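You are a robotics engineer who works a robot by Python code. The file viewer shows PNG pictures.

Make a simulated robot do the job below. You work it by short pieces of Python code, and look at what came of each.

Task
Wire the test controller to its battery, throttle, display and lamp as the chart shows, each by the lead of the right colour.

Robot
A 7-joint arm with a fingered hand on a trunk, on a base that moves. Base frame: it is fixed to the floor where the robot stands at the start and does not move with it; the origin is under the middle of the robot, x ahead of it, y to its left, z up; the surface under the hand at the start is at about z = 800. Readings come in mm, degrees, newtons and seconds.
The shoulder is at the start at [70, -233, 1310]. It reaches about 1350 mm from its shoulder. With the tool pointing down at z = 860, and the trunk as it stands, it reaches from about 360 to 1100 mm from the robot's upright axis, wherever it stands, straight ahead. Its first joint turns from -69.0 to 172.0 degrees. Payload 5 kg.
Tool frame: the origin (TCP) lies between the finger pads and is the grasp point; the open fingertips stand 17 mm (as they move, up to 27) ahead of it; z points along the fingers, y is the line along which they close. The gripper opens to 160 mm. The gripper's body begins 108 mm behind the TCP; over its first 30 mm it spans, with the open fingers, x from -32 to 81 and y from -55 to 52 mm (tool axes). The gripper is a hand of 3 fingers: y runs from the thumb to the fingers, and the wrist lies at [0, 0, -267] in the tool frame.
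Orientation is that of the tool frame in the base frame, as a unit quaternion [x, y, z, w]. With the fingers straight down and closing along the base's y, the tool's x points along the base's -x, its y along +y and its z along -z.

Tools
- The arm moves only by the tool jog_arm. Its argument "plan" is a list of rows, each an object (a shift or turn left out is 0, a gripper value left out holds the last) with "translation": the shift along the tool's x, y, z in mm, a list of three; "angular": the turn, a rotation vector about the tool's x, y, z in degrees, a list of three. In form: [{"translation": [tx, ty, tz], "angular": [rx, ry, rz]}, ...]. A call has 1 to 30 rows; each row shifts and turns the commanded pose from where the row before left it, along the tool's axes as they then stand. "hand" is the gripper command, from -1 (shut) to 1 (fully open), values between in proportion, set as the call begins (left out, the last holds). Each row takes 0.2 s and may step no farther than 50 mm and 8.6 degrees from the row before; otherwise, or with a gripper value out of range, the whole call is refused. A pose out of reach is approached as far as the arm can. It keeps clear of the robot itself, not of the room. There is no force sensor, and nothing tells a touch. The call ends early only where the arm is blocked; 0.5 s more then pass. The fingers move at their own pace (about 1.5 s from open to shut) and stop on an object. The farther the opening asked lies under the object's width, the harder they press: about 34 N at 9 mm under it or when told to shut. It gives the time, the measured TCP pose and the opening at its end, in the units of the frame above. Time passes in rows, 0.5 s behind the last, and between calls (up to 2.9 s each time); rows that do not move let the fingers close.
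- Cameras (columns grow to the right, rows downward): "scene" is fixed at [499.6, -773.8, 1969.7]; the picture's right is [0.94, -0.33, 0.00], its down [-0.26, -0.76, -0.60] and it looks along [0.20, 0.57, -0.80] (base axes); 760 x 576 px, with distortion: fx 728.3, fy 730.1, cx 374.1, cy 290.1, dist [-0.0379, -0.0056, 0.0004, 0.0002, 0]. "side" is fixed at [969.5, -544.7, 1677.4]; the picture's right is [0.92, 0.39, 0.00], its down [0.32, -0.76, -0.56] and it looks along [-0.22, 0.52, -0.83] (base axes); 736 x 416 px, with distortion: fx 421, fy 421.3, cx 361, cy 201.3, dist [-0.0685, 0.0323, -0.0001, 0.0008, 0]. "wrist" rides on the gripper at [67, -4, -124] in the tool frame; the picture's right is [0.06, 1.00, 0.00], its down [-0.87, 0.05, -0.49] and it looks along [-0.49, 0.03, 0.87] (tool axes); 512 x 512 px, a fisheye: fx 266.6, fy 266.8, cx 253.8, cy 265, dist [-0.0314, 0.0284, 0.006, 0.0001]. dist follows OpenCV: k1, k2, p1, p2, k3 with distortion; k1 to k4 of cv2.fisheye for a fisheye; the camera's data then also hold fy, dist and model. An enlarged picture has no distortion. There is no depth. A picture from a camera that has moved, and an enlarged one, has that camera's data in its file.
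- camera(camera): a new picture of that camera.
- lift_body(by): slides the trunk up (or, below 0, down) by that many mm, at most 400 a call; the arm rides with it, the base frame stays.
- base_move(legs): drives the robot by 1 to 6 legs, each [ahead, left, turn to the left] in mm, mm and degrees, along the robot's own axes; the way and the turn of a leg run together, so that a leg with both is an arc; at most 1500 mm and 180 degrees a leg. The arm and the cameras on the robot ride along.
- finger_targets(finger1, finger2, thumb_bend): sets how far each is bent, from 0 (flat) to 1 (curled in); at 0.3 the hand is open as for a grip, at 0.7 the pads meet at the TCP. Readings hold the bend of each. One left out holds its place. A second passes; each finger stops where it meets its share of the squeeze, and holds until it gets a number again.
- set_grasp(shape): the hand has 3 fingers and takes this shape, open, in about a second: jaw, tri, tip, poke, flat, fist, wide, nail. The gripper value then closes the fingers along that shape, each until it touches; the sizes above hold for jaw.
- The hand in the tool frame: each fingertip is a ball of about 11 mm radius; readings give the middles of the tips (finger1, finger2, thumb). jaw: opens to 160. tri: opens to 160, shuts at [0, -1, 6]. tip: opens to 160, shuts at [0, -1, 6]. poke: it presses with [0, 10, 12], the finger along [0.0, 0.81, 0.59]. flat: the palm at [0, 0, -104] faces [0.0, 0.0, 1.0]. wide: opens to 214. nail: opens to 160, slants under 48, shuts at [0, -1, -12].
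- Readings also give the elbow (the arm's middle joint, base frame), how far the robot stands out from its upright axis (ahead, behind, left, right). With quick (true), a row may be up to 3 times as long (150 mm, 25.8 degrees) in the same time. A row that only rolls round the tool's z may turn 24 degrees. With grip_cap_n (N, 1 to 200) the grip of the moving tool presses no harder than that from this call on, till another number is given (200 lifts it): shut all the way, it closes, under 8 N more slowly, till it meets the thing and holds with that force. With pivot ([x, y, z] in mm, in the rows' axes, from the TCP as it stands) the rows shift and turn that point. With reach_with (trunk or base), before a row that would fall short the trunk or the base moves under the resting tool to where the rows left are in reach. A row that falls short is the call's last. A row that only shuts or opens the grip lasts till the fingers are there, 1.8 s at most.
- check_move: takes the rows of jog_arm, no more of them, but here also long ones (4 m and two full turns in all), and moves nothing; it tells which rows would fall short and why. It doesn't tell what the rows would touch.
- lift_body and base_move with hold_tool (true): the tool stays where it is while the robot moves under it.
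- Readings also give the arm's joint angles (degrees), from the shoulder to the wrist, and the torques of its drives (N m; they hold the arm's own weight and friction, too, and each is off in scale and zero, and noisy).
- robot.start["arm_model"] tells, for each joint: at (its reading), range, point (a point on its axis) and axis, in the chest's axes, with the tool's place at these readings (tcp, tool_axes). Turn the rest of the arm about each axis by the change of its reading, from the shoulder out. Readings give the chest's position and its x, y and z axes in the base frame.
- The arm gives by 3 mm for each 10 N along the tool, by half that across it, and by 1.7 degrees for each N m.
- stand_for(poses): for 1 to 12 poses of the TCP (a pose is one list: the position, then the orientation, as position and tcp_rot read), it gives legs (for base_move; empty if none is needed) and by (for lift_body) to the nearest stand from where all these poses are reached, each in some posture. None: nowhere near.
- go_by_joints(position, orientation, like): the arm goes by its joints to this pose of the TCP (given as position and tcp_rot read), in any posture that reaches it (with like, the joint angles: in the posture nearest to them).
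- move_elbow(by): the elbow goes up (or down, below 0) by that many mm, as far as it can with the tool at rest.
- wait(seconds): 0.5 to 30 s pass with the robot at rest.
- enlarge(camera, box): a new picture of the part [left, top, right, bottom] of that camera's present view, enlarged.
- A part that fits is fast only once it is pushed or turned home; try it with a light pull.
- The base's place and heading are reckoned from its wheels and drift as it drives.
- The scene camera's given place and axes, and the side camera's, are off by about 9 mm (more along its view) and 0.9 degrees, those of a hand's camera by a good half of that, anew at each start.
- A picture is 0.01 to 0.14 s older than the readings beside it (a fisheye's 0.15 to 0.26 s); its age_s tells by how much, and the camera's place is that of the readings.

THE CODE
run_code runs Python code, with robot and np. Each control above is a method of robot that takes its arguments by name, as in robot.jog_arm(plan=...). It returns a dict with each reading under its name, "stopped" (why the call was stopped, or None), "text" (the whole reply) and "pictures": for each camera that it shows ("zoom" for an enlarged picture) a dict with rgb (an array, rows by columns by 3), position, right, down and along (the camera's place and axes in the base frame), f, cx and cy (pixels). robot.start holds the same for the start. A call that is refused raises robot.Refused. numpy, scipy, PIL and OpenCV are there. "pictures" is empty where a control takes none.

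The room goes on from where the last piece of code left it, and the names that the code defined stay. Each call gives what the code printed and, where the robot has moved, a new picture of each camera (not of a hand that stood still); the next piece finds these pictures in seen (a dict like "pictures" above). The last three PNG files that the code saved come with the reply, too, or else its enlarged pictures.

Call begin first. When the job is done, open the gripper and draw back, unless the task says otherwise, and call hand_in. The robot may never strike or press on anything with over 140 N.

Request:
begin()

```text
The code runs in /workdir/runs/start0.
clock: 0.0
position: [661.5, 212.0, 1088.1]
tcp_rot: [0.0, 1.0, 0.0, 0.0]
gripper_width: 159.7
shape: jaw
bend: [0.3, 0.3, 0.3]
fingertips: [[14.5, 89.6, 7.1], [-14.4, 89.4, 6.3], [0.4, -92.0, 4.9]]
joint angles: [113.5, 1.2, -101.7, 96.8, -76.1, 21.8, 95.8]
joint torques: [54.73, 3.68, 13.84, -9.02, 0.73, 0.14, -0.16]
elbow: [588.3, -208.5, 1526.0]
trunk travel left (down, up): [-700.0, 240.0]
robot x, y, heading: [1.0, 2.6, -0.1]
stands out: [714.0, 280.0, 314.0, 309.0]
chest position: [6.4, -1.0, 1309.5]
chest axes: [[1.0, 0.0, -0.0048], [0.0, 1.0, 0.001], [0.0048, -0.001, 1.0]]
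at 0 s; pictures: scene, wrist, side
```

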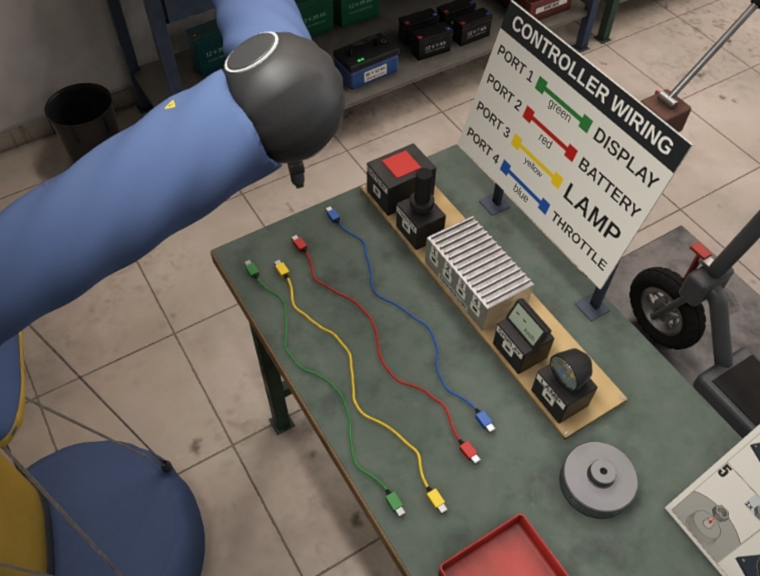

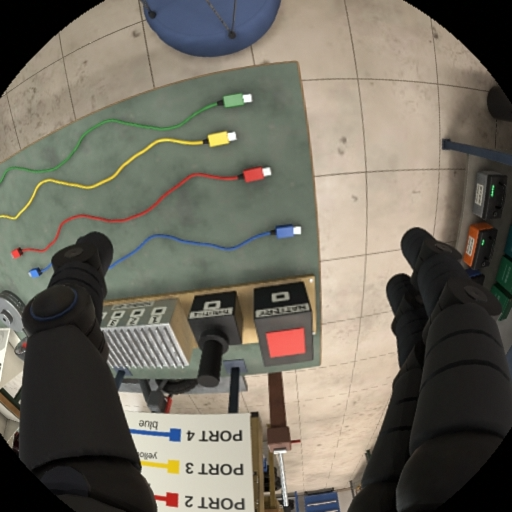

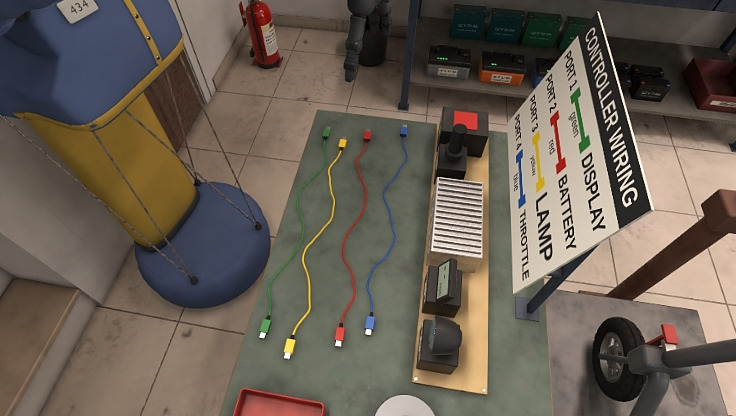

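```python
import numpy as np, cv2, json
from PIL import Image
print({k:(v if k!='pictures' else None) for k,v in robot.start.items()})
for k,p in robot.start['pictures'].items():
    print(k,{a:(b if a!='rgb' else b.shape) for a,b in p.items()})
r=robot.enlarge(camera='scene',box=[350,130,630,440])
r=robot.enlarge(camera='scene',box=[410,230,510,330])
r=robot.enlarge(camera='wrist',box=[90,260,330,400])
```

```text
{'stopped': None, 'text': 'clock: 0.0\nposition: [661.5, 212.0, 1088.1]\ntcp_rot: [0.0, 1.0, 0.0, 0.0]\ngripper_width: 159.7\nshape: jaw\nbend: [0.3, 0.3, 0.3]\nfingertips: [[14.5, 89.6, 7.1], [-14.4, 89.4, 6.3], [0.4, -92.0, 4.9]]\njoint angles: [113.5, 1.2, -101.7, 96.8, -76.1, 21.8, 95.8]\njoint torques: [54.73, 3.68, 13.84, -9.02, 0.73, 0.14, -0.16]\nelbow: [588.3, -208.5, 1526.0]\ntrunk travel left (down, up): [-700.0, 240.0]\nrobot x, y, heading: [1.0, 2.6, -0.1]\nstands out: [714.0, 280.0, 314.0, 309.0]\nchest position: [6.4, -1.0, 1309.5]\nchest axes: [[1.0, 0.0, -0.0048], [0.0, 1.0, 0.001], [0.0048, -0.001, 1.0]]', 'clock': 0.0, 'position': [661.5, 212.0, 1088.1], 'tcp_rot': [0.0, 1.0, 0.0, 0.0], 'gripper_width': 159.7, 'shape': 'jaw', 'bend': [0.3, 0.3, 0.3], 'fingertips': [[14.5, 89.6, 7.1], [-14.4, 89.4, 6.3], [0.4, -92.0, 4.9]], 'joint angles': [113.5, 1.2, -101.7, 96.8, -76.1, 21.8, 95.8], 'joint torques': [54.73, 3.68, 13.84, -9.02, 0.73, 0.14, -0.16], 'elbow': [588.3, -208.5, 1526.0], 'trunk travel left (down, up)': [-700.0, 240.0], 'robot x, y, heading': [1.0, 2.6, -0.1], 'stands out': [714.0, 280.0, 314.0, 309.0], 'chest position': [6.4, -1.0, 1309.5], 'chest axes': [[1.0, 0.0, -0.0048], [0.0, 1.0, 0.001], [0.0048, -0.001, 1.0]], 'pictures': None, 'arm_model': {'at': [113.45, 1.18, -101.7, 96.76, -76.12, 21.77, 95.84], 'range': [[-66.0, 170.0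], [-23.0, 147.0], [-147.0, 147.0], [2.0, 144.0], [-84.0, 84.0], [-115.0, 115.0], [-172.0, 172.0]], 'point': [[63.8, -143.9, 1.0], [63.8, -231.9, 1.1], [218.0, -235.3, 68.9], [581.6, -206.3, 220.3], [612.7, 210.6, 139.3], [648.2, 214.0, 52.1], [648.7, 213.9, -2.9]], 'axis': [[0.0, -1.0, 0.001], [0.4023, -0.0009, -0.9155], [0.9153, -0.0202, 0.4023], [-0.3902, 0.2036, 0.8979], [0.9207, 0.095, 0.3785], [-0.1017, 0.9948, -0.0025], [0.0084, -0.0017, -1.0]], 'slides': [False, False, False, False, False, False, False], 'tcp': [650.5, 213.5, -214.6], 'tool_axes': [[-1.0, 0.0001, -0.0084], [0.0001, 1.0, -0.0017], [0.0084, -0.0017, -1.0]]}}
scene {'position': array([ 499.6, -773.8, 1969.7]), 'right': array([ 0.9444, -0.3288,  0.    ]), 'down': array([-0.2628, -0.7551, -0.6007]), 'along': array([ 0.1975,  0.5673, -0.7995]), 'f': 728.3, 'cx': 374.1, 'cy': 290.1, 'fy': 730.1, 'dist': array([-0.0379, -0.0056,  0.0004,  0.0002,  0.    ]), 'model': 'radial', 'age_s': 0.111, 'rgb': (576, 760, 3)}
wrist {'position': array([ 594.7,  207.1, 1213.4]), 'right': array([-6.220e-02,  9.981e-01, -1.000e-04]), 'down': array([0.8701, 0.0543, 0.4899]), 'along': array([ 0.489 ,  0.0303, -0.8718]), 'f': 266.6, 'cx': 253.8, 'cy': 265.0, 'fy': 266.8, 'dist': array([-0.0314,  0.0284,  0.006 ,  0.0001]), 'model': 'fisheye', 'age_s': 0.195, 'rgb': (512, 512, 3)}
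side {'position': array([ 969.5, -544.7, 1677.4]), 'right': array([0.9223, 0.3864, 0.    ]), 'down': array([ 0.3188, -0.761 , -0.565 ]), 'along': array([-0.2183,  0.5212, -0.8251]), 'f': 421.0, 'cx': 361.0, 'cy': 201.3, 'fy': 421.3, 'dist': array([-0.0685,  0.0323, -0.0001,  0.0008,  0.    ]), 'model': 'radial', 'age_s': 0.123, 'rgb': (416, 736, 3)}
at 0 s; pictures: 002_zoom.png, 003_zoom.png, 004_zoom.png
```

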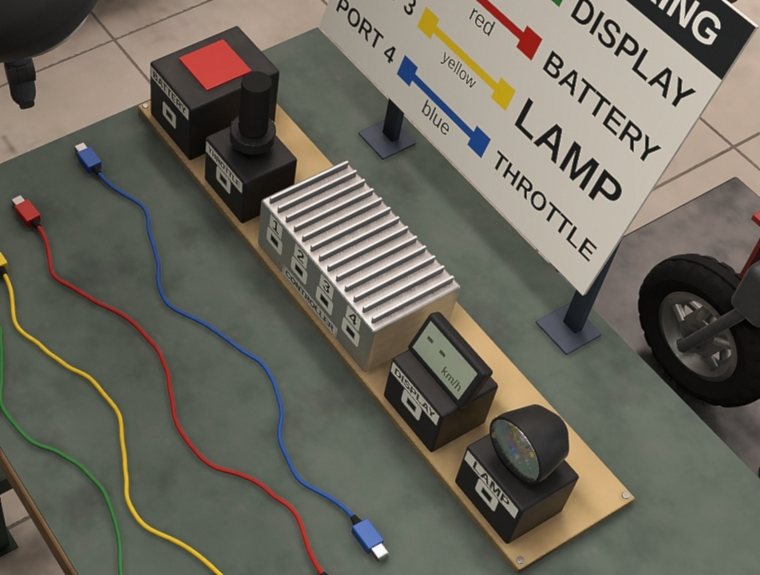

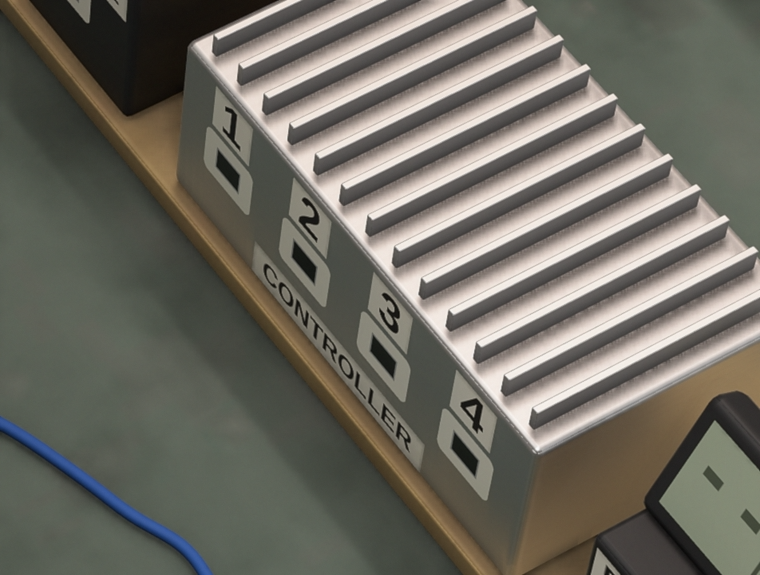

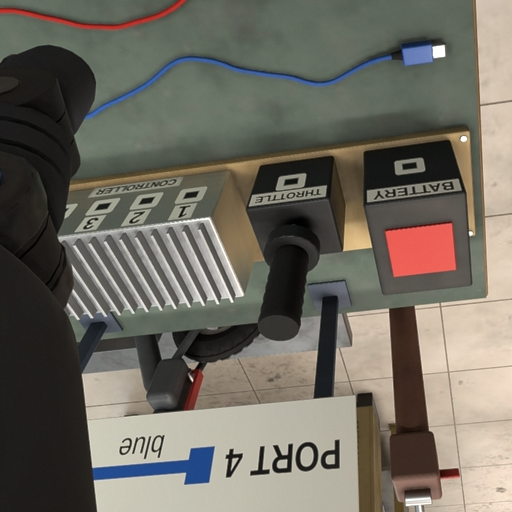

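```python
import os
from scipy.spatial.transform import Rotation as Rot
from scipy.optimize import least_squares
def cam_R(p): return np.array([p['right'],p['down'],p['along']],float)
def cam_K(p): return np.array([[p['f'],0,p['cx']],[0,p.get('fy',p['f']),p['cy']],[0,0,1.]])
def ray(p,uv):
    uv=np.array(uv,float).reshape(-1,1,2); K=cam_K(p)
    m=p.get('model')
    if m=='fisheye': n=cv2.fisheye.undistortPoints(uv,K,np.array(p['dist'],float))
    elif m=='radial': n=cv2.undistortPoints(uv,K,np.array(p['dist'],float))
    else: n=(uv-K[:2,2])/np.array([K[0,0],K[1,1]])
    n=n.reshape(-1,2); d=np.c_[n,np.ones(len(n))]@cam_R(p)
    d/=np.linalg.norm(d,axis=1)[:,None]
    return d[0] if len(d)==1 else d
def proj(p,X):
    X=np.array(X,float).reshape(-1,3); c=(X-p['position'])@cam_R(p).T; K=cam_K(p); m=p.get('model')
    if m=='fisheye':
        r=np.hypot(c[:,0],c[:,1])+1e-12; th=np.arctan2(r,c[:,2]); k=p['dist']
        td=th*(1+k[0]*th**2+k[1]*th**4+k[2]*th**6+k[3]*th**8)
        uv=np.c_[c[:,0]/r*td*K[0,0]+K[0,2],c[:,1]/r*td*K[1,1]+K[1,2]]
    elif m=='radial': uv=cv2.projectPoints(c,np.zeros(3),np.zeros(3),K,np.array(p['dist'],float))[0].reshape(-1,2)
    else: uv=c[:,:2]/c[:,2:]*np.array([K[0,0],K[1,1]])+K[:2,2]
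    return uv[0] if len(uv)==1 else uv
def onz(p,uv,z):
    d=ray(p,uv); o=np.array(p['position']); 
    if d.ndim==1: return o+d*(z-o[2])/d[2]
    return o+d*((z-o[2])/d[:,2])[:,None]
def tri(obs):
    A=np.zeros((3,3));b=np.zeros(3)
    for p,uv in obs:
        d=ray(p,uv);M=np.eye(3)-np.outer(d,d);A+=M;b+=M@p['position']
    X=np.linalg.solve(A,b)
    return X,[np.round(proj(p,X)-uv,1) for p,uv in obs]
np.set_printoptions(precision=2,suppress=True,linewidth=150)
S0=robot.start['pictures']
r1=robot.enlarge(camera='scene',box=[230,190,360,300]); z1=r1['pictures']['zoom']
print({a:(b if a!='rgb' else b.shape) for a,b in z1.items()})
r2=robot.enlarge(camera='scene',box=[370,400,510,530]); z2=r2['pictures']['zoom']
r3=robot.enlarge(camera='wrist',box=[190,80,310,200]); z3=r3['pictures']['zoom']
print({a:(b if a!='rgb' else b.shape) for a,b in z3.items()})
for n,a,b,c in [('g',(251,268),(326,133),(233,101)),('y',(282,268),(342,144),(219,139)),('r',(299,243),(367,136),(254,174)),('b',(333,214),(404,131),(286,231))]:
    print(n,tri([(S0['scene'],a),(S0['side'],b),(S0['wrist'],c)]))
for n,a,b in [('g',(394,501),(265,326)),('y',(436,498),(289,346)),('r',(468,450),(339,335)),('b',(485,419),(370,323))]:
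    print(n,tri([(S0['scene'],a),(S0['side'],b)]),onz(S0['scene'],a,805))
```

```text
{'position': array([ 499.6, -773.8, 1969.7]), 'right': array([ 0.94, -0.33,  0.  ]), 'down': array([-0.26, -0.76, -0.6 ]), 'along': array([ 0.2 ,  0.57, -0.8 ]), 'f': 3805.7, 'cx': 794.1, 'cy': 523.0, 'age_s': 0.111, 'rgb': (575, 760, 3)}
{'position': array([ 594.7,  207.1, 1213.4]), 'right': array([-0.06,  1.  , -0.  ]), 'down': array([0.87, 0.05, 0.49]), 'along': array([ 0.49,  0.03, -0.87]), 'f': 835.7, 'cx': 271.1, 'cy': 719.9, 'age_s': 0.195, 'rgb': (512, 512, 3)}
g (array([561.06, 174.91, 819.62]), [array([-2.5,  1.4]), array([-0.3, -1. ]), array([-0.5,  4.9])])
y (array([619.14, 157.06, 815.79]), [array([-3.3,  1.7]), array([ 0.1, -0.7]), array([-0.5,  5. ])])
r (array([670.49, 211.99, 813.2 ]), [array([-2.9,  1.6]), array([-0. , -0.3]), array([-0.1,  4.7])])
b (array([761.11, 270.34, 810.6 ]), [array([-3.5,  1.4]), array([0.5, 0.5]), array([-0.1,  4.1])])
g (array([ 675.48, -366.2 ,  804.84]), [array([-0.4, -0.7]), array([-0.1,  0.6])]) [ 675.75 -367.58  805.  ]
y (array([ 742.29, -384.14,  806.25]), [array([-0.7, -1. ]), array([-0.1,  1. ])]) [ 743.01 -385.67  805.  ]
r (array([ 826.83, -322.84,  804.66]), [array([-0.6, -0.8]), array([-0.1,  0.8])]) [ 827.05 -324.74  805.  ]
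b (array([ 877.49, -277.71,  808.15]), [array([-1.2, -1.9]), array([-0.2,  1.9])]) [ 879.06 -280.53  805.  ]
at 0 s; pictures: 005_zoom.png, 006_zoom.png, 007_zoom.png
```

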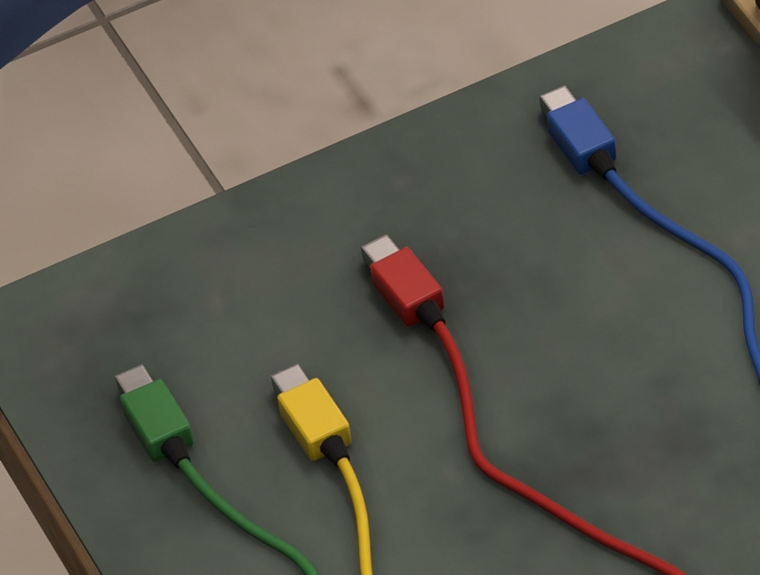

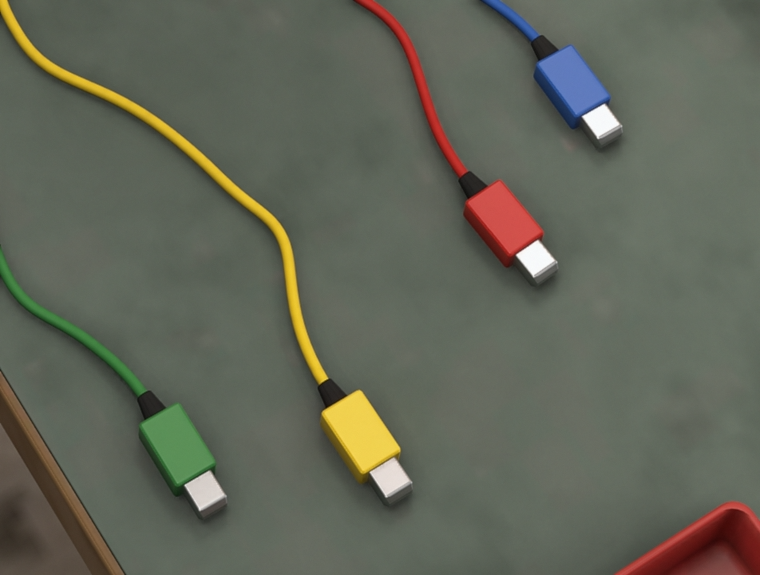

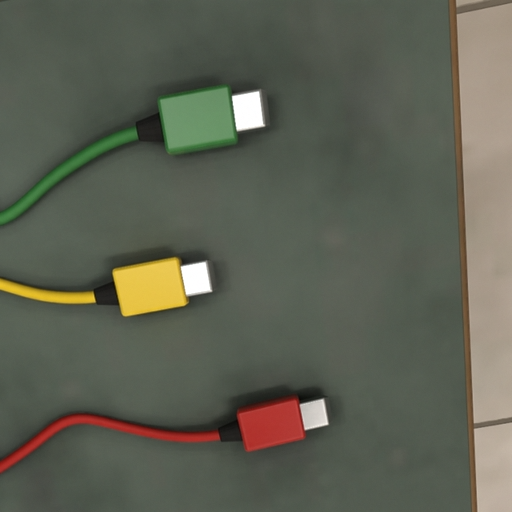

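```python
def topmap(p,x0,x1,y0,y1,z,s=1.0,grid=50):
    # image: up=+x, left=+y
    xs=np.arange(x1,x0,-1/s); ys=np.arange(y1,y0,-1/s)
    X,Y=np.meshgrid(xs,ys,indexing='ij'); P=np.c_[X.ravel(),Y.ravel(),np.full(X.size,z)]
    uv=proj(p,P).reshape(X.shape+(2,)).astype(np.float32)
    im=cv2.remap(np.ascontiguousarray(p['rgb']),uv[...,0],uv[...,1],cv2.INTER_CUBIC)
    if grid:
        for x in np.arange(np.ceil(x0/grid)*grid,x1,grid):
            v=int((x1-x)*s); cv2.line(im,(0,v),(8,v),(255,255,255),1); cv2.putText(im,str(int(x)),(10,v+4),0,0.35,(255,255,255),1)
        for y in np.arange(np.ceil(y0/grid)*grid,y1,grid):
            u=int((y1-y)*s); cv2.line(im,(u,0),(u,8),(255,255,255),1); cv2.putText(im,str(int(y)),(u-12,20),0,0.35,(255,255,255),1)
    return im
def save(im,n): Image.fromarray(im).save(n)
save(topmap(S0['scene'],450,1250,-650,450,802,1.0),'top_scene.png')
save(topmap(S0['side'],450,1250,-650,450,802,1.0),'top_side.png')
```

```text
at 0 s; pictures: top_scene.png, top_side.png
```

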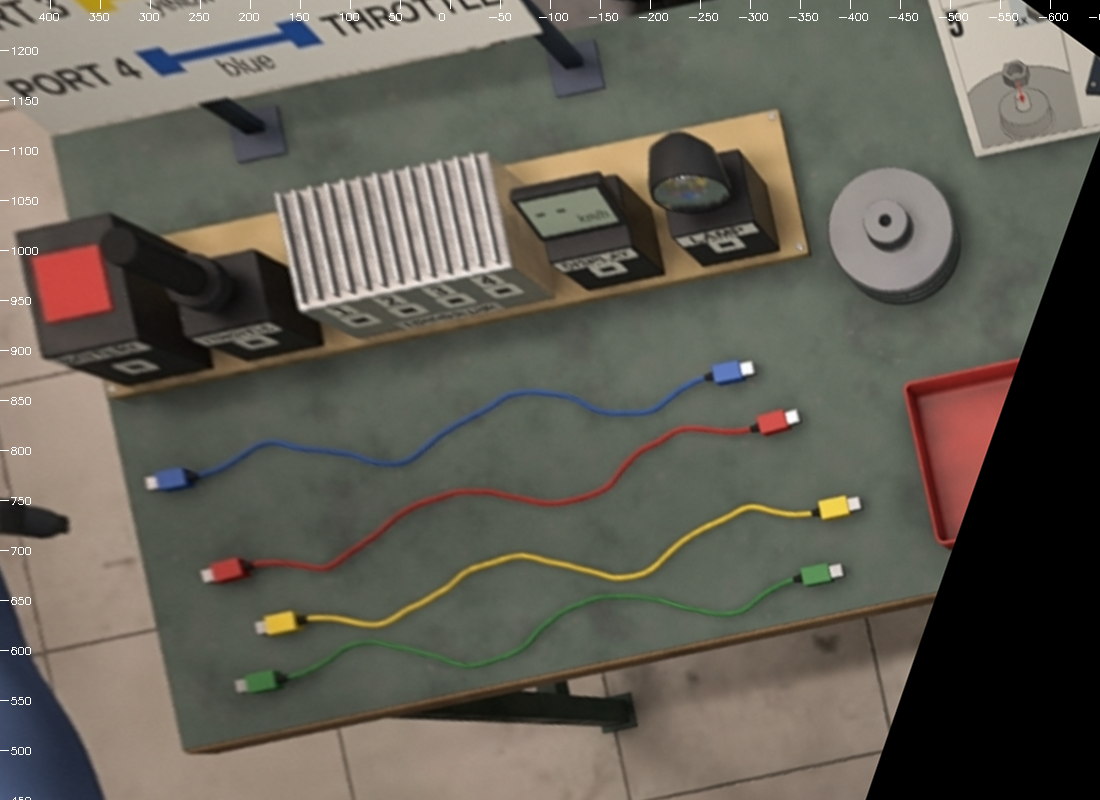

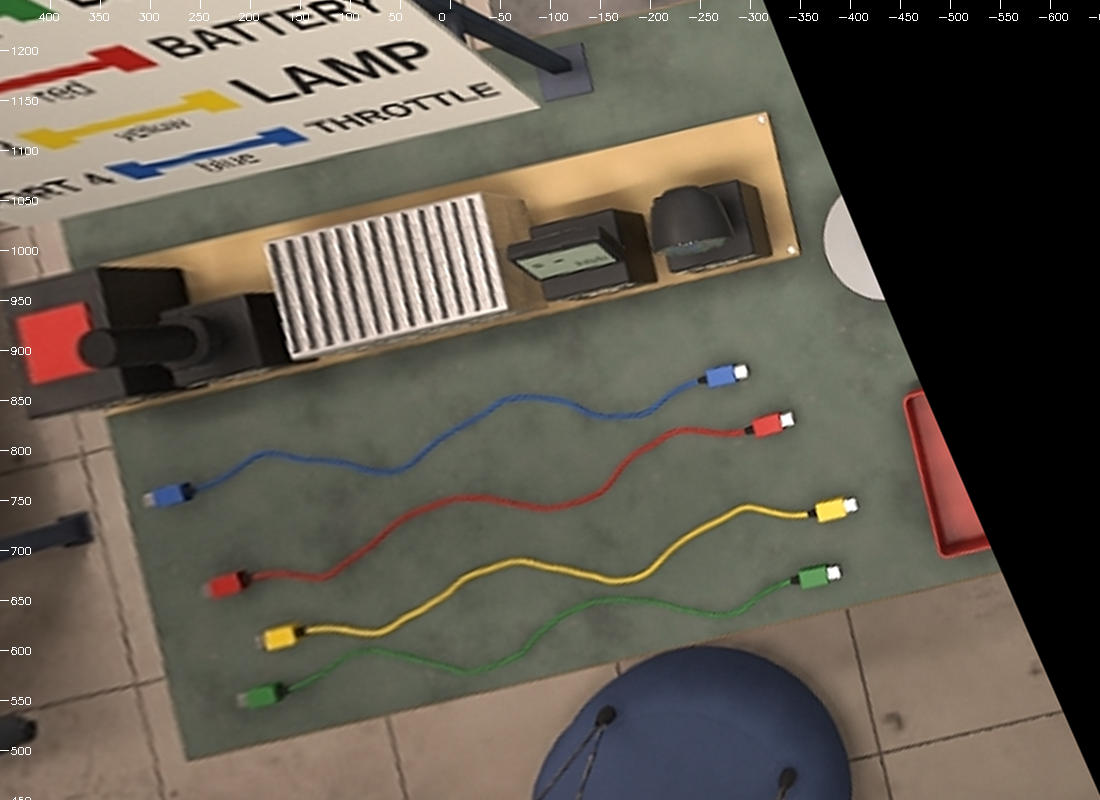

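```python
last=dict(robot.start)
def upd(r):
    global last
    if 'position' in r: last=r
    return r
def P(): return np.array(last['position'],float)
def RR(): return Rot.from_quat(last['tcp_rot'])
def brief(r=None):
    r=r or last
    print('t',r['clock'],'pos',r['position'],'ypr',ypr(Rot.from_quat(r['tcp_rot'])).round(2),'w',r['gripper_width'],'bend',r['bend'],'tips',r['fingertips'],'stop',r['stopped'])
R0=Rot.from_quat([0,1,0,0])
def ori(yaw,tilt=0,roll=0):
    # yaw: heading of tool -x in base; tilt>0: fingers lean forward (toward the heading)
    return Rot.from_euler('ZYX',[yaw,-tilt,roll],degrees=True)*R0
def ypr(R):
    e=(R*R0.inv()).as_euler('ZYX',degrees=True); e[1]*=-1; return e
def rows_to(p0,R0_,p1,R1,step=40,astep=7):
    p0=np.array(p0,float);p1=np.array(p1,float)
    rv=(R0_.inv()*R1).as_rotvec(); n=int(max(1,np.ceil(np.linalg.norm(p1-p0)/step),np.ceil(np.degrees(np.linalg.norm(rv))/astep)))
    rows=[];Rc=R0_
    for i in range(n):
        t=Rc.inv().apply((p1-p0)/n)
        rows.append({'translation':[float(v) for v in t],'angular':[float(v) for v in np.degrees(rv/n)]}); Rc=Rc*Rot.from_rotvec(rv/n)
    return rows
def jog(rows,**k):
    r=None
    for i in range(0,len(rows),30):
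        r=upd(robot.jog_arm(plan=rows[i:i+30],**k))
        if r['stopped']: print('STOPPED',r['stopped']); break
    return r
def goto(p,R=None,step=40,astep=7,**k):
    R=RR() if R is None else R
    return jog(rows_to(P(),RR(),p,R,step,astep),**k)
def rel(d,step=40,**k):
    return jog(rows_to(P(),RR(),P()+np.array(d,float),RR(),step),**k)
Z={'translation':[0,0,0],'angular':[0,0,0]}
def hand(v,n=1,**k): return jog([Z]*n,hand=float(v),**k)
for s in ['tip','tri','nail']:
    r=upd(robot.set_grasp(shape=s)); print(s); brief()
    for v in [-0.5,-0.75,-1]:
        hand(v); brief()
print(last['text']); print(last['pictures'].keys())
```

```text
tip
t 0.9 pos [661.3, 211.8, 1088.2] ypr [ 0.   -0.    0.11] w 159.7 bend [0.3, 0.3, 0.3] tips [[14.5, 89.6, 7.1], [-14.4, 89.4, 6.3], [0.4, -92.0, 4.9]] stop None
t 4.2 pos [659.2, 212.1, 1089.8] ypr [ 0.   -0.    0.11] w 39.8 bend [0.6, 0.6, 0.6] tips [[15.2, 30.7, 6.2], [-14.1, 30.0, 5.5], [0.0, -31.8, 5.4]] stop None
t 5.7 pos [659.3, 211.9, 1089.6] ypr [ 0.   -0.    0.11] w 20.0 bend [0.65, 0.65, 0.65] tips [[14.7, 21.2, 5.4], [-14.6, 21.2, 6.2], [-0.2, -21.0, 5.0]] stop None
t 7.2 pos [659.3, 211.9, 1089.6] ypr [ 0.   -0.    0.11] w 0.1 bend [0.72, 0.72, 0.72] tips [[15.6, 4.5, 4.1], [-14.6, 4.3, 4.0], [-0.4, -2.9, 2.3]] stop None
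tri
t 8.1 pos [659.3, 212.0, 1089.6] ypr [ 0.   -0.    0.11] w 159.9 bend [0.32, 0.32, 0.32] tips [[15.6, 85.8, 8.7], [-15.4, 85.7, 7.2], [-0.3, -85.7, 6.9]] stop None
t 10.7 pos [659.3, 211.9, 1089.6] ypr [ 0.   -0.    0.11] w 35.6 bend [0.62, 0.62, 0.61] tips [[14.7, 26.2, 6.1], [-14.9, 25.8, 6.7], [0.0, -28.4, 4.5]] stop None
t 11.9 pos [659.3, 211.9, 1089.6] ypr [ 0.   -0.    0.11] w 18.0 bend [0.67, 0.67, 0.65] tips [[14.5, 17.8, 6.1], [-15.1, 18.0, 5.6], [-0.2, -20.5, 4.1]] stop None
t 13.2 pos [659.3, 211.9, 1089.6] ypr [ 0.   -0.    0.11] w 0.0 bend [0.72, 0.72, 0.71] tips [[15.2, 5.4, 4.8], [-15.3, 5.1, 4.4], [-0.2, -2.5, 1.5]] stop None
nail
t 14.2 pos [659.3, 212.0, 1089.6] ypr [ 0.   -0.    0.11] w 159.2 bend [0.32, 0.32, 0.31] tips [[15.1, 86.4, 8.2], [-15.0, 86.0, 8.6], [0.6, -87.0, 7.5]] stop None
t 17.1 pos [659.3, 211.9, 1089.6] ypr [ 0.   -0.    0.11] w 37.3 bend [0.67, 0.67, 0.51] tips [[15.0, 28.8, -12.9], [-14.9, 27.8, -13.4], [0.3, -29.9, -14.5]] stop None
t 18.6 pos [659.3, 211.9, 1089.6] ypr [ 0.   -0.    0.11] w 19.7 bend [0.71, 0.71, 0.56] tips [[14.9, 20.3, -12.2], [-14.2, 19.3, -12.1], [-0.9, -22.1, -13.2]] stop None
t 20.1 pos [659.3, 211.9, 1089.6] ypr [ 0.   -0.    0.11] w 0.0 bend [0.77, 0.77, 0.86] tips [[15.7, 2.5, -14.5], [-14.8, 2.6, -13.5], [0.5, -6.0, -15.7]] stop None
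clock: 20.1
position: [659.3, 211.9, 1089.6]
tcp_rot: [0.0, 1.0, 0.001, 0.0]
gripper_width: 0.0
shape: nail
bend: [0.77, 0.77, 0.86]
fingertips: [[15.7, 2.5, -14.5], [-14.8, 2.6, -13.5], [0.5, -6.0, -15.7]]
joint angles: [113.5, 1.2, -101.5, 96.9, -76.2, 21.8, 96.0]
joint torques: [54.83, 3.86, 14.86, -6.9, 0.36, 0.04, -0.41]
elbow: [591.2, -206.3, 1530.5]
joints allow a turn about the tool's z of: [70.0, -290.0]
trunk travel left (down, up): [-700.0, 240.0]
robot x, y, heading: [1.0, 2.6, -0.1]
stands out: [713.0, 280.0, 284.0, 309.0]
chest position: [6.4, -1.0, 1309.5]
chest axes: [[1.0, 0.0, -0.0048], [0.0, 1.0, 0.001], [0.0048, -0.001, 1.0]]
dict_keys([])
at 20 s; pictures: scene, wrist, side
```

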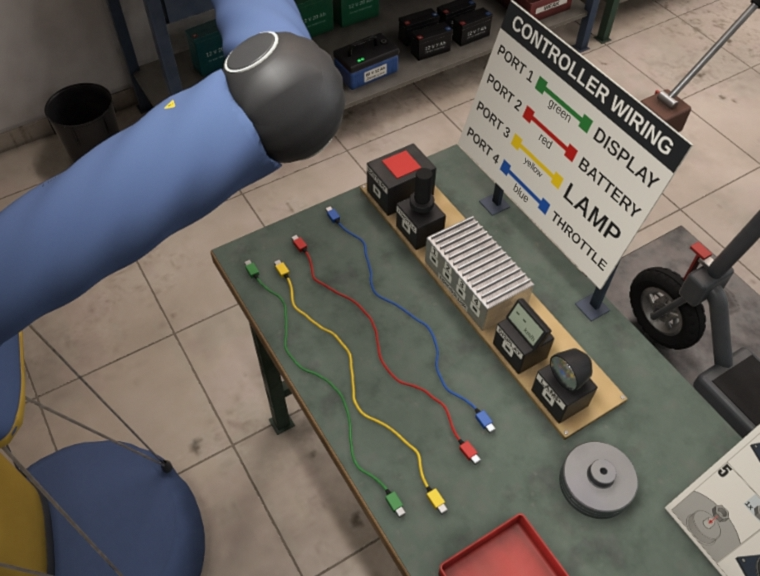

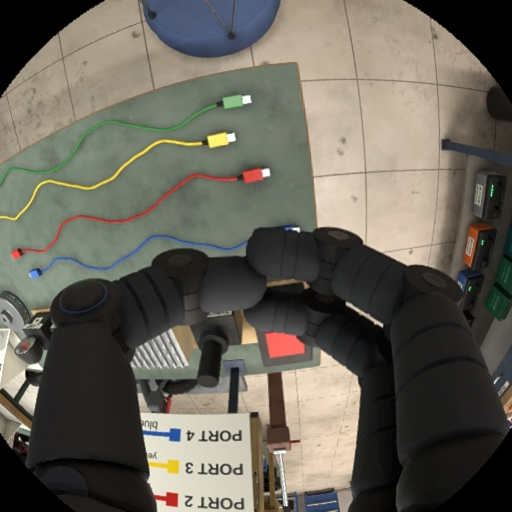

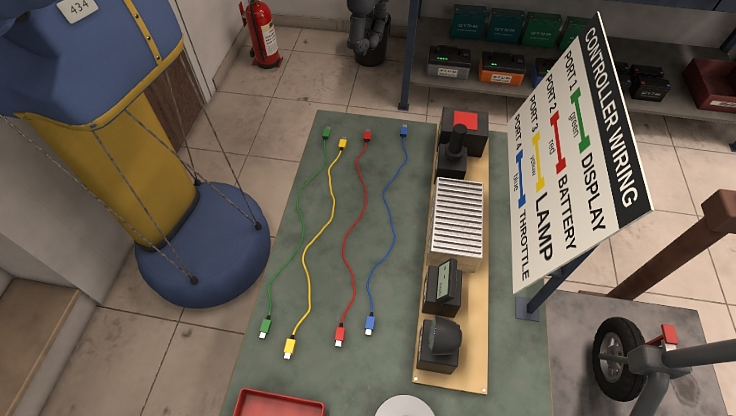

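```python
upd(robot.set_grasp(shape='jaw'))
YAW=11.75
goto([760,-20,960],ori(YAW,20)); brief(); print(last['text'])
def shot(cam='wrist',box=None):
    if box is None: r=robot.camera(camera=cam); p=dict(r['pictures'][cam])
    else: r=robot.enlarge(camera=cam,box=[int(round(b)) for b in box]); p=dict(r['pictures']['zoom'])
    p['tcp']=P(); p['R']=RR(); p['cam']=cam; p['tips']=np.array(last['fingertips'])
    return p
a=shot(); print({k:v for k,v in a.items() if k!='rgb'})
```

```text
t 25.2 pos [759.2, -18.1, 958.7] ypr [12.  19.8  0. ] w 159.2 bend [0.3, 0.3, 0.3] tips [[14.5, 90.1, 6.3], [-15.0, 89.8, 6.5], [-0.6, -92.6, 4.4]] stop None
clock: 25.2
position: [759.2, -18.1, 958.7]
tcp_rot: [-0.103, 0.98, 0.018, 0.171]
gripper_width: 159.2
shape: jaw
bend: [0.3, 0.3, 0.3]
fingertips: [[14.5, 90.1, 6.3], [-15.0, 89.8, 6.5], [-0.6, -92.6, 4.4]]
joint angles: [109.5, 23.5, -116.8, 113.9, -61.2, -10.6, 76.1]
joint torques: [55.94, -8.65, 13.0, -5.47, 0.9, -0.34, -0.12]
elbow: [576.9, -427.0, 1471.9]
joints allow a turn about the tool's z of: [100.0, -250.0]
trunk travel left (down, up): [-700.0, 240.0]
robot x, y, heading: [1.0, 2.6, -0.1]
stands out: [797.0, 280.0, 280.0, 521.0]
chest position: [6.3, -4.9, 1311.1]
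chest axes: [[1.0, 0.0004, -0.0049], [-0.0004, 1.0, 0.0039], [0.0049, -0.0039, 1.0]]
{'position': array([ 659.2,  -44.6, 1052.3]), 'right': array([-0.26,  0.96, -0.02]), 'down': array([0.63, 0.19, 0.76]), 'along': array([ 0.73,  0.19, -0.65]), 'f': 266.6, 'cx': 253.8, 'cy': 265.0, 'fy': 266.8, 'dist': array([-0.03,  0.03,  0.01,  0.  ]), 'model': 'fisheye', 'age_s': 0.206, 'tcp': array([759.2, -18.1, 958.7]), 'R': Rotation.from_matrix(array([[-0.92, -0.21,  0.33],
                            [-0.2 ,  0.98,  0.07],
                            [-0.34,  0.  , -0.94]])), 'cam': 'wrist', 'tips': array([[ 14.5,  90.1,   6.3],
       [-15. ,  89.8,   6.5],
       [ -0.6, -92.6,   4.4]])}
at 25 s; pictures: scene, wrist, side
```

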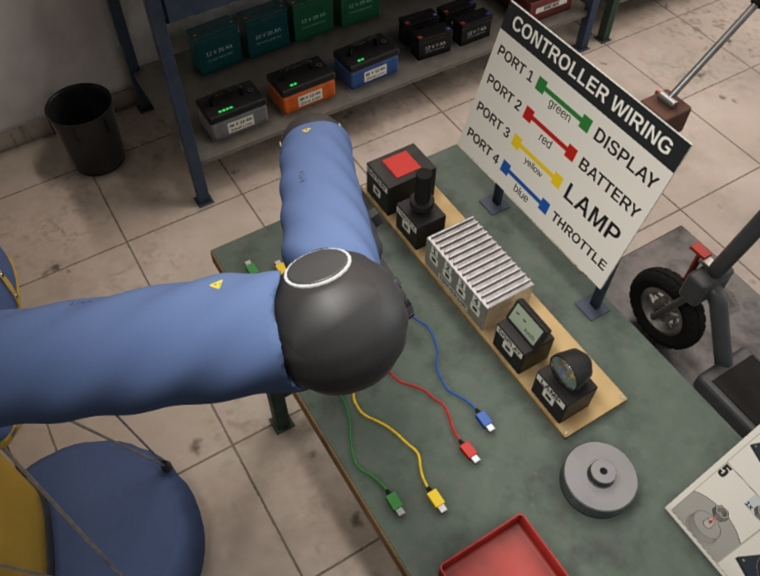

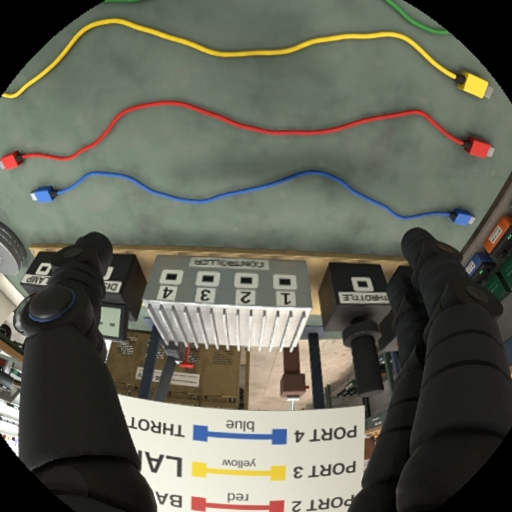

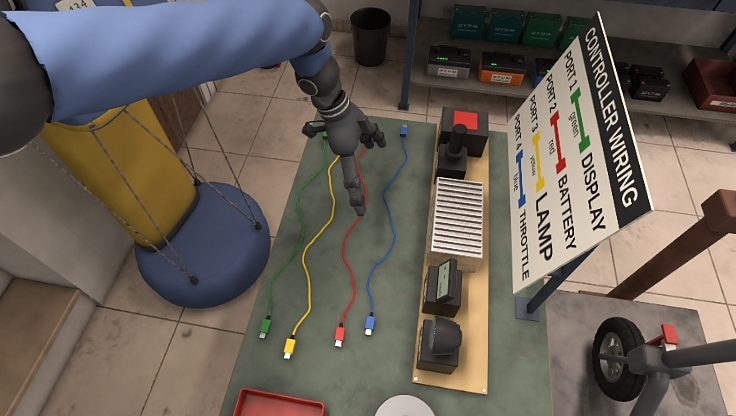

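```python
V=[]
V.append(shot('wrist',[150,200,320,370]))
b=shot('wrist',[185,235,270,320])
c=shot('side',[280,90,420,230])
save(np.ascontiguousarray(V[0]['rgb'][::-1,::-1]),'a.png');save(np.ascontiguousarray(b['rgb'][::-1,::-1]),'b.png');save(c['rgb'],'c.png')
for q in (V[0],b): print({k:v for k,v in q.items() if k not in('rgb','R','tips')})
```

```text
{'position': array([ 659.2,  -44.6, 1052.3]), 'right': array([-0.26,  0.96, -0.02]), 'down': array([0.63, 0.19, 0.76]), 'along': array([ 0.73,  0.19, -0.65]), 'f': 723.0, 'cx': 316.9, 'cy': 191.2, 'age_s': 0.206, 'tcp': array([759.2, -18.1, 958.7]), 'cam': 'wrist'}
{'position': array([ 659.2,  -44.6, 1052.3]), 'right': array([-0.26,  0.96, -0.02]), 'down': array([0.63, 0.19, 0.76]), 'along': array([ 0.73,  0.19, -0.65]), 'f': 1547.1, 'cx': 416.0, 'cy': 179.3, 'age_s': 0.206, 'tcp': array([759.2, -18.1, 958.7]), 'cam': 'wrist'}
at 25 s; pictures: a.png, b.png, c.png
```

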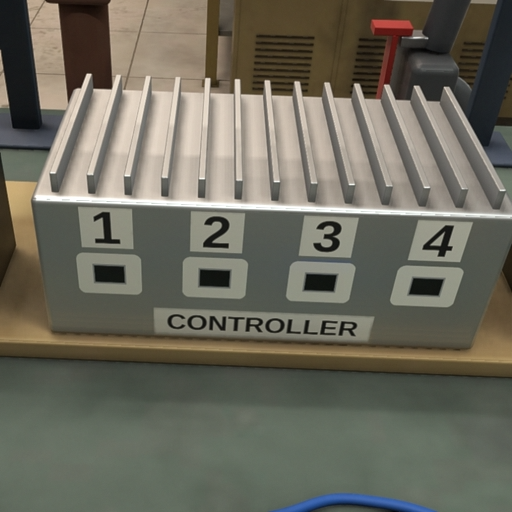

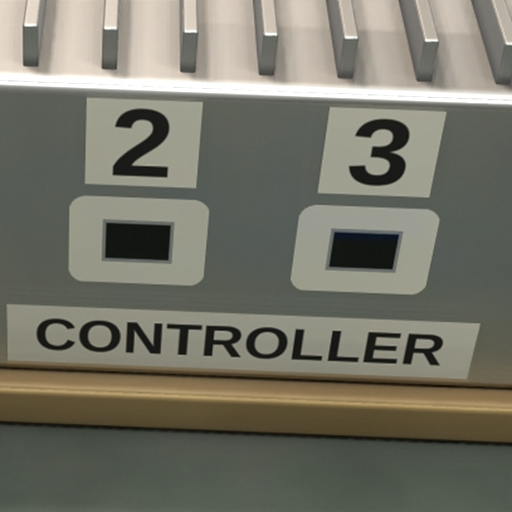

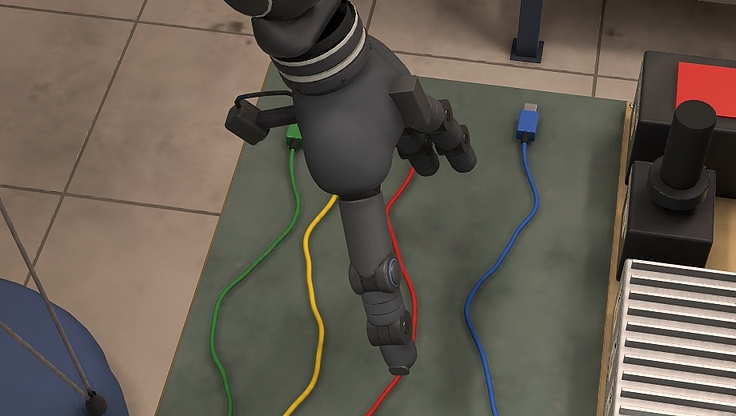

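```python
goto([815,0,900],ori(YAW,35)); brief()
V.append(shot('wrist',[130,180,370,420]))
def flip(im): return np.ascontiguousarray(im[::-1,::-1])
save(flip(V[1]['rgb']),'a.png')
```

```text
t 26.4 pos [817.0, -1.5, 899.8] ypr [11.64 34.84 -0.28] w 159.2 bend [0.3, 0.3, 0.3] tips [[14.5, 90.1, 6.3], [-15.0, 89.8, 6.5], [-0.6, -92.6, 4.4]] stop None
at 26 s; pictures: scene, wrist, side, a.png
```

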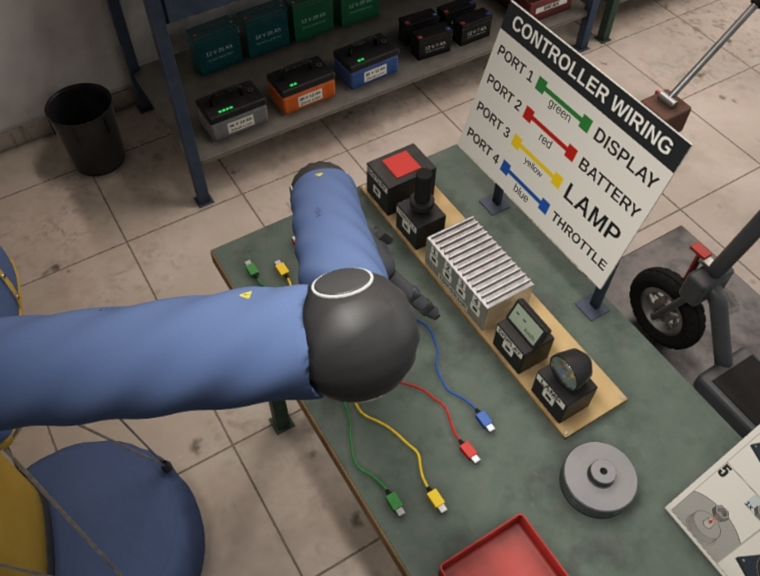

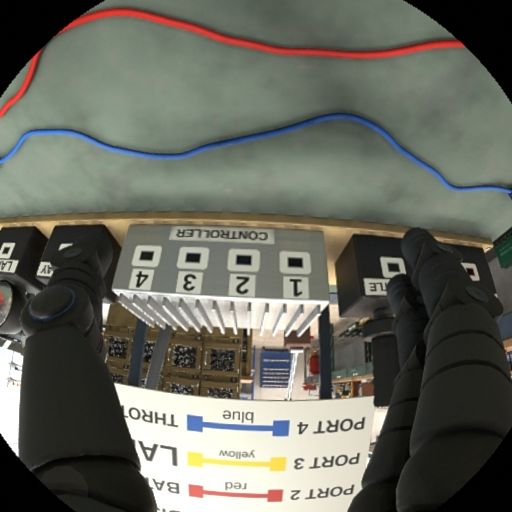

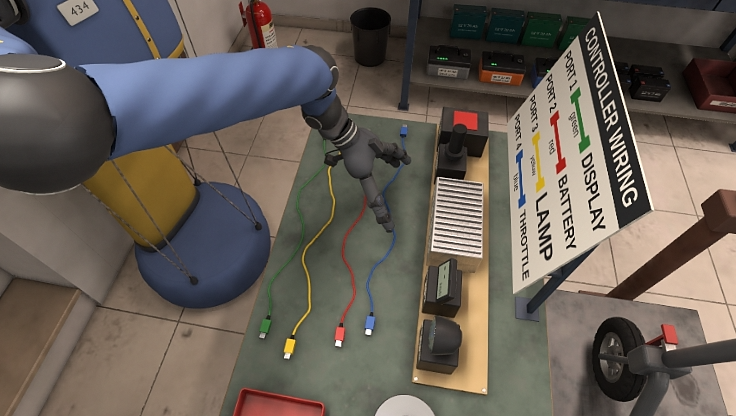

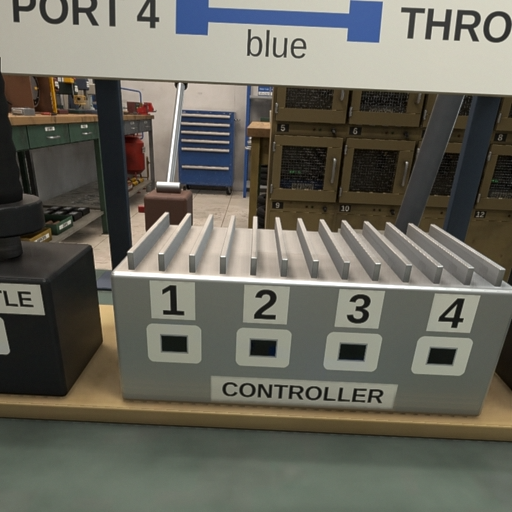

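```python
def uf(u,v): return (511-u,511-v)
o0=[(109,273),(214,278),(319,282),(426,286)]; o1=[(173,343),(263,347),(352,351),(441,356)]
SK={}
for i in range(4):
    X,e=tri([(V[0],uf(*o0[i])),(V[1],uf(*o1[i]))]); SK['p%d'%(i+1)]=X; print(X,e)
d=SK['p1']-SK['p4']; print(np.linalg.norm(d)/3,np.degrees(np.arctan2(-d[0],d[1])))
def axes(yaw):
    a=np.radians(yaw); return np.array([np.cos(a),np.sin(a),0]),np.array([-np.sin(a),np.cos(a),0]),np.array([0,0,1.])
N,L,U=axes(YAW)
def onplane(p,uv,X0,n):
    d=ray(p,uv); o=np.array(p['position']); t=((X0-o)@n)/(d@n)
    return o+d*(t[...,None] if d.ndim>1 else t)
def rect(p,C,ex,ey,w,h,s):
    # picture of the plane through C; ex to the right, ey up; size w x h mm, s px/mm
    us=(np.arange(int(w*s))+.5)/s-w/2; vs=h/2-(np.arange(int(h*s))+.5)/s
    Uu,Vv=np.meshgrid(us,vs); X=C+Uu[...,None]*ex+Vv[...,None]*ey
    uv=proj(p,X.reshape(-1,3)).reshape(Uu.shape+(2,)).astype(np.float32)
    return cv2.remap(np.ascontiguousarray(p['rgb']),uv[...,0],uv[...,1],cv2.INTER_CUBIC)
w=shot()
C=(SK['p2']+SK['p3'])/2
save(rect(w,C,-L,U,760,200,1.4),'a.png')
save(rect(V[1],C,-L,U,220,110,4),'b.png')
save(rect(S0['scene'],C,-L,U,760,200,1.4),'c.png')
```

```text
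[904.59  59.83 851.11] [array([ 2.2, -0.2]), array([-1.8,  0.2])]
[915.45  12.25 851.06] [array([0.7, 0.1]), array([-0.5, -0. ])]
[925.82 -34.86 851.47] [array([-0.4, -0.2]), array([0.4, 0.2])]
[938.24 -82.45 850.4 ] [array([-0.9, -0.7]), array([0.8, 0.5])]
48.73693263887359 13.304925336516957
at 26 s; pictures: a.png, b.png, c.png
```

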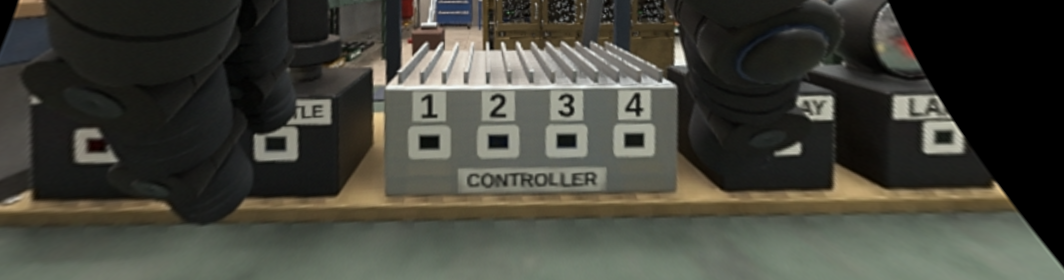

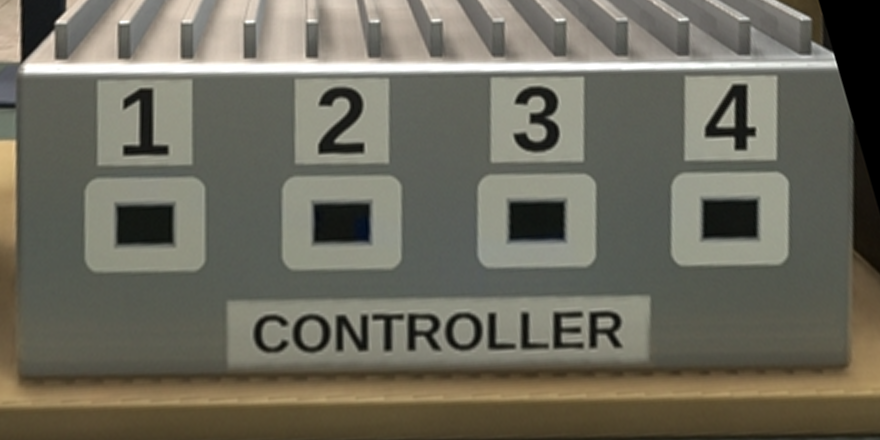

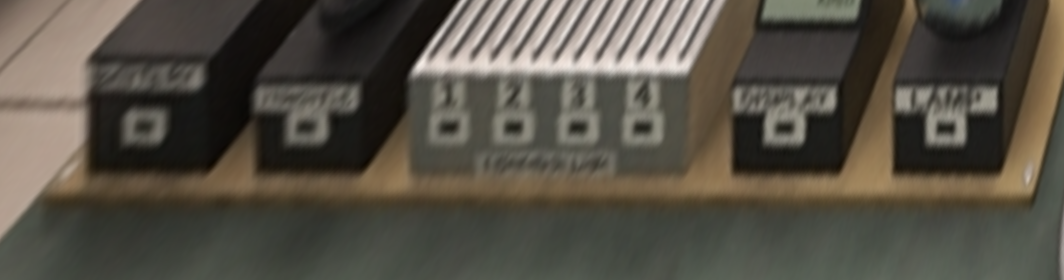

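```python
YAW=12.3; N,L,U=axes(YAW)
for k,o in dict(bat=286,thr=170,dis=-171,lam=-286).items(): SK[k]=C+L*o
from scipy.ndimage import gaussian_filter1d, gaussian_filter
def edge(prof,lo,hi,sign,sg=1.5):
    g=gaussian_filter1d(prof.astype(float),sg,order=1)*sign
    lo=max(int(lo),1);hi=min(int(hi),len(g)-1)
    i=lo+int(np.argmax(g[lo:hi])); a,b,c=g[i-1:i+2]
    den=(a-2*b+c)
    return i+(0.5*(a-c)/den if den<0 else 0)+0.5, b
def zoom_at(X,size=86):
    w=wcam(); uv=proj(w,X); 
    if not(10<uv[0]<502 and 10<uv[1]<502): return None
    u=np.clip(uv[0],size/2,512-size/2); v=np.clip(uv[1],size/2,512-size/2)
    u=int(round(u-size/2));v=int(round(v-size/2))
    return shot('wrist',[u,v,u+size,v+size])
W0=S0['wrist']; Rt0=Rot.from_quat(robot.start['tcp_rot'])
def wcam():
    global _wc
    key=(tuple(last['position']),last['clock'])
    if '_wc' not in globals() or _wc[0]!=key: _wc=(key,shot())
    return _wc[1]
def det_sock(p,X,dbg=None):
    s=8; Wd,Hd=52,44
    im=rect(p,X,-L,U,Wd,Hd,s); g=im.astype(np.float32).mean(2)
    # template: light bezel w. dark hole
    t=np.ones((int(21*s),int(27*s)),np.float32); t[int(5.5*s):int(15.5*s),int(6.25*s):int(20.75*s)]=0
    m=cv2.matchTemplate(g,t,cv2.TM_CCOEFF_NORMED); _,sc,_,loc=cv2.minMaxLoc(m)
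    cu=loc[0]+t.shape[1]/2; cv=loc[1]+t.shape[0]/2
    hp=g[int(cv-3*s):int(cv+3*s)].mean(0); vp=g[:,int(cu-5*s):int(cu+5*s)].mean(1)
    l,_=edge(hp,cu-9*s,cu-5*s,-1); r,_=edge(hp,cu+5*s,cu+9*s,1); tp,_=edge(vp,cv-7*s,cv-3*s,-1); bt,_=edge(vp,cv+3*s,cv+7*s,1)
    L2,_=edge(hp,cu-17*s,cu-12.5*s,1); R2,_=edge(hp,cu+12.5*s,cu+17*s,-1); T2,_=edge(vp,cv-12.8*s,cv-10*s,1); B2,_=edge(vp,cv+10*s,cv+13.5*s,-1)
    hc=np.array([(l+r)/2,(tp+bt)/2])/s-[Wd/2,Hd/2]; bc=np.array([(L2+R2)/2,(T2+B2)/2])/s-[Wd/2,Hd/2]
    info=dict(sc=sc,hole=np.array([r-l,bt-tp])/s,bez=np.array([R2-L2,B2-T2])/s,hc=hc,bc=bc)
    Xh=X-L*hc[0]-U*hc[1]
    if dbg is not None:
        im=im.copy(); cv2.rectangle(im,(int(l),int(tp)),(int(r),int(bt)),(255,0,0),1); cv2.rectangle(im,(int(L2),int(T2)),(int(R2),int(B2)),(0,255,0),1); dbg.append(im)
    return proj(p,Xh),Xh,info
dbg=[]
for k in ['p1','p2','p3','p4']:
    z=zoom_at(SK[k]); uv,Xh,info=det_sock(z,SK[k],dbg); print(k,Xh,info)
save(np.vstack([np.hstack(dbg[:2]),np.hstack(dbg[2:])]),'a.png'); print(last['clock'], robot.camera(camera='wrist')['text'])
```

```text
p1 [904.44  60.54 850.84] {'sc': 0.9649622440338135, 'hole': array([13.88,  9.54]), 'bez': array([29.89, 23.33]), 'hc': array([-0.72,  0.27]), 'bc': array([-0.72,  0.23])}
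p2 [915.34  12.75 850.8 ] {'sc': 0.9637816548347473, 'hole': array([13.82,  9.53]), 'bez': array([29.77, 23.28]), 'hc': array([-0.52,  0.27]), 'bc': array([-0.53,  0.22])}
p3 [925.83 -34.9  851.02] {'sc': 0.9627691507339478, 'hole': array([13.76,  9.5 ]), 'bez': array([29.65, 23.24]), 'hc': array([0.04, 0.45]), 'bc': array([0.01, 0.41])}
p4 [938.32 -82.81 850.29] {'sc': 0.9649636149406433, 'hole': array([13.82,  9.56]), 'bez': array([29.78, 23.41]), 'hc': array([0.37, 0.11]), 'bc': array([0.32, 0.07])}
26.4 taken
at 26 s; pictures: a.png
```

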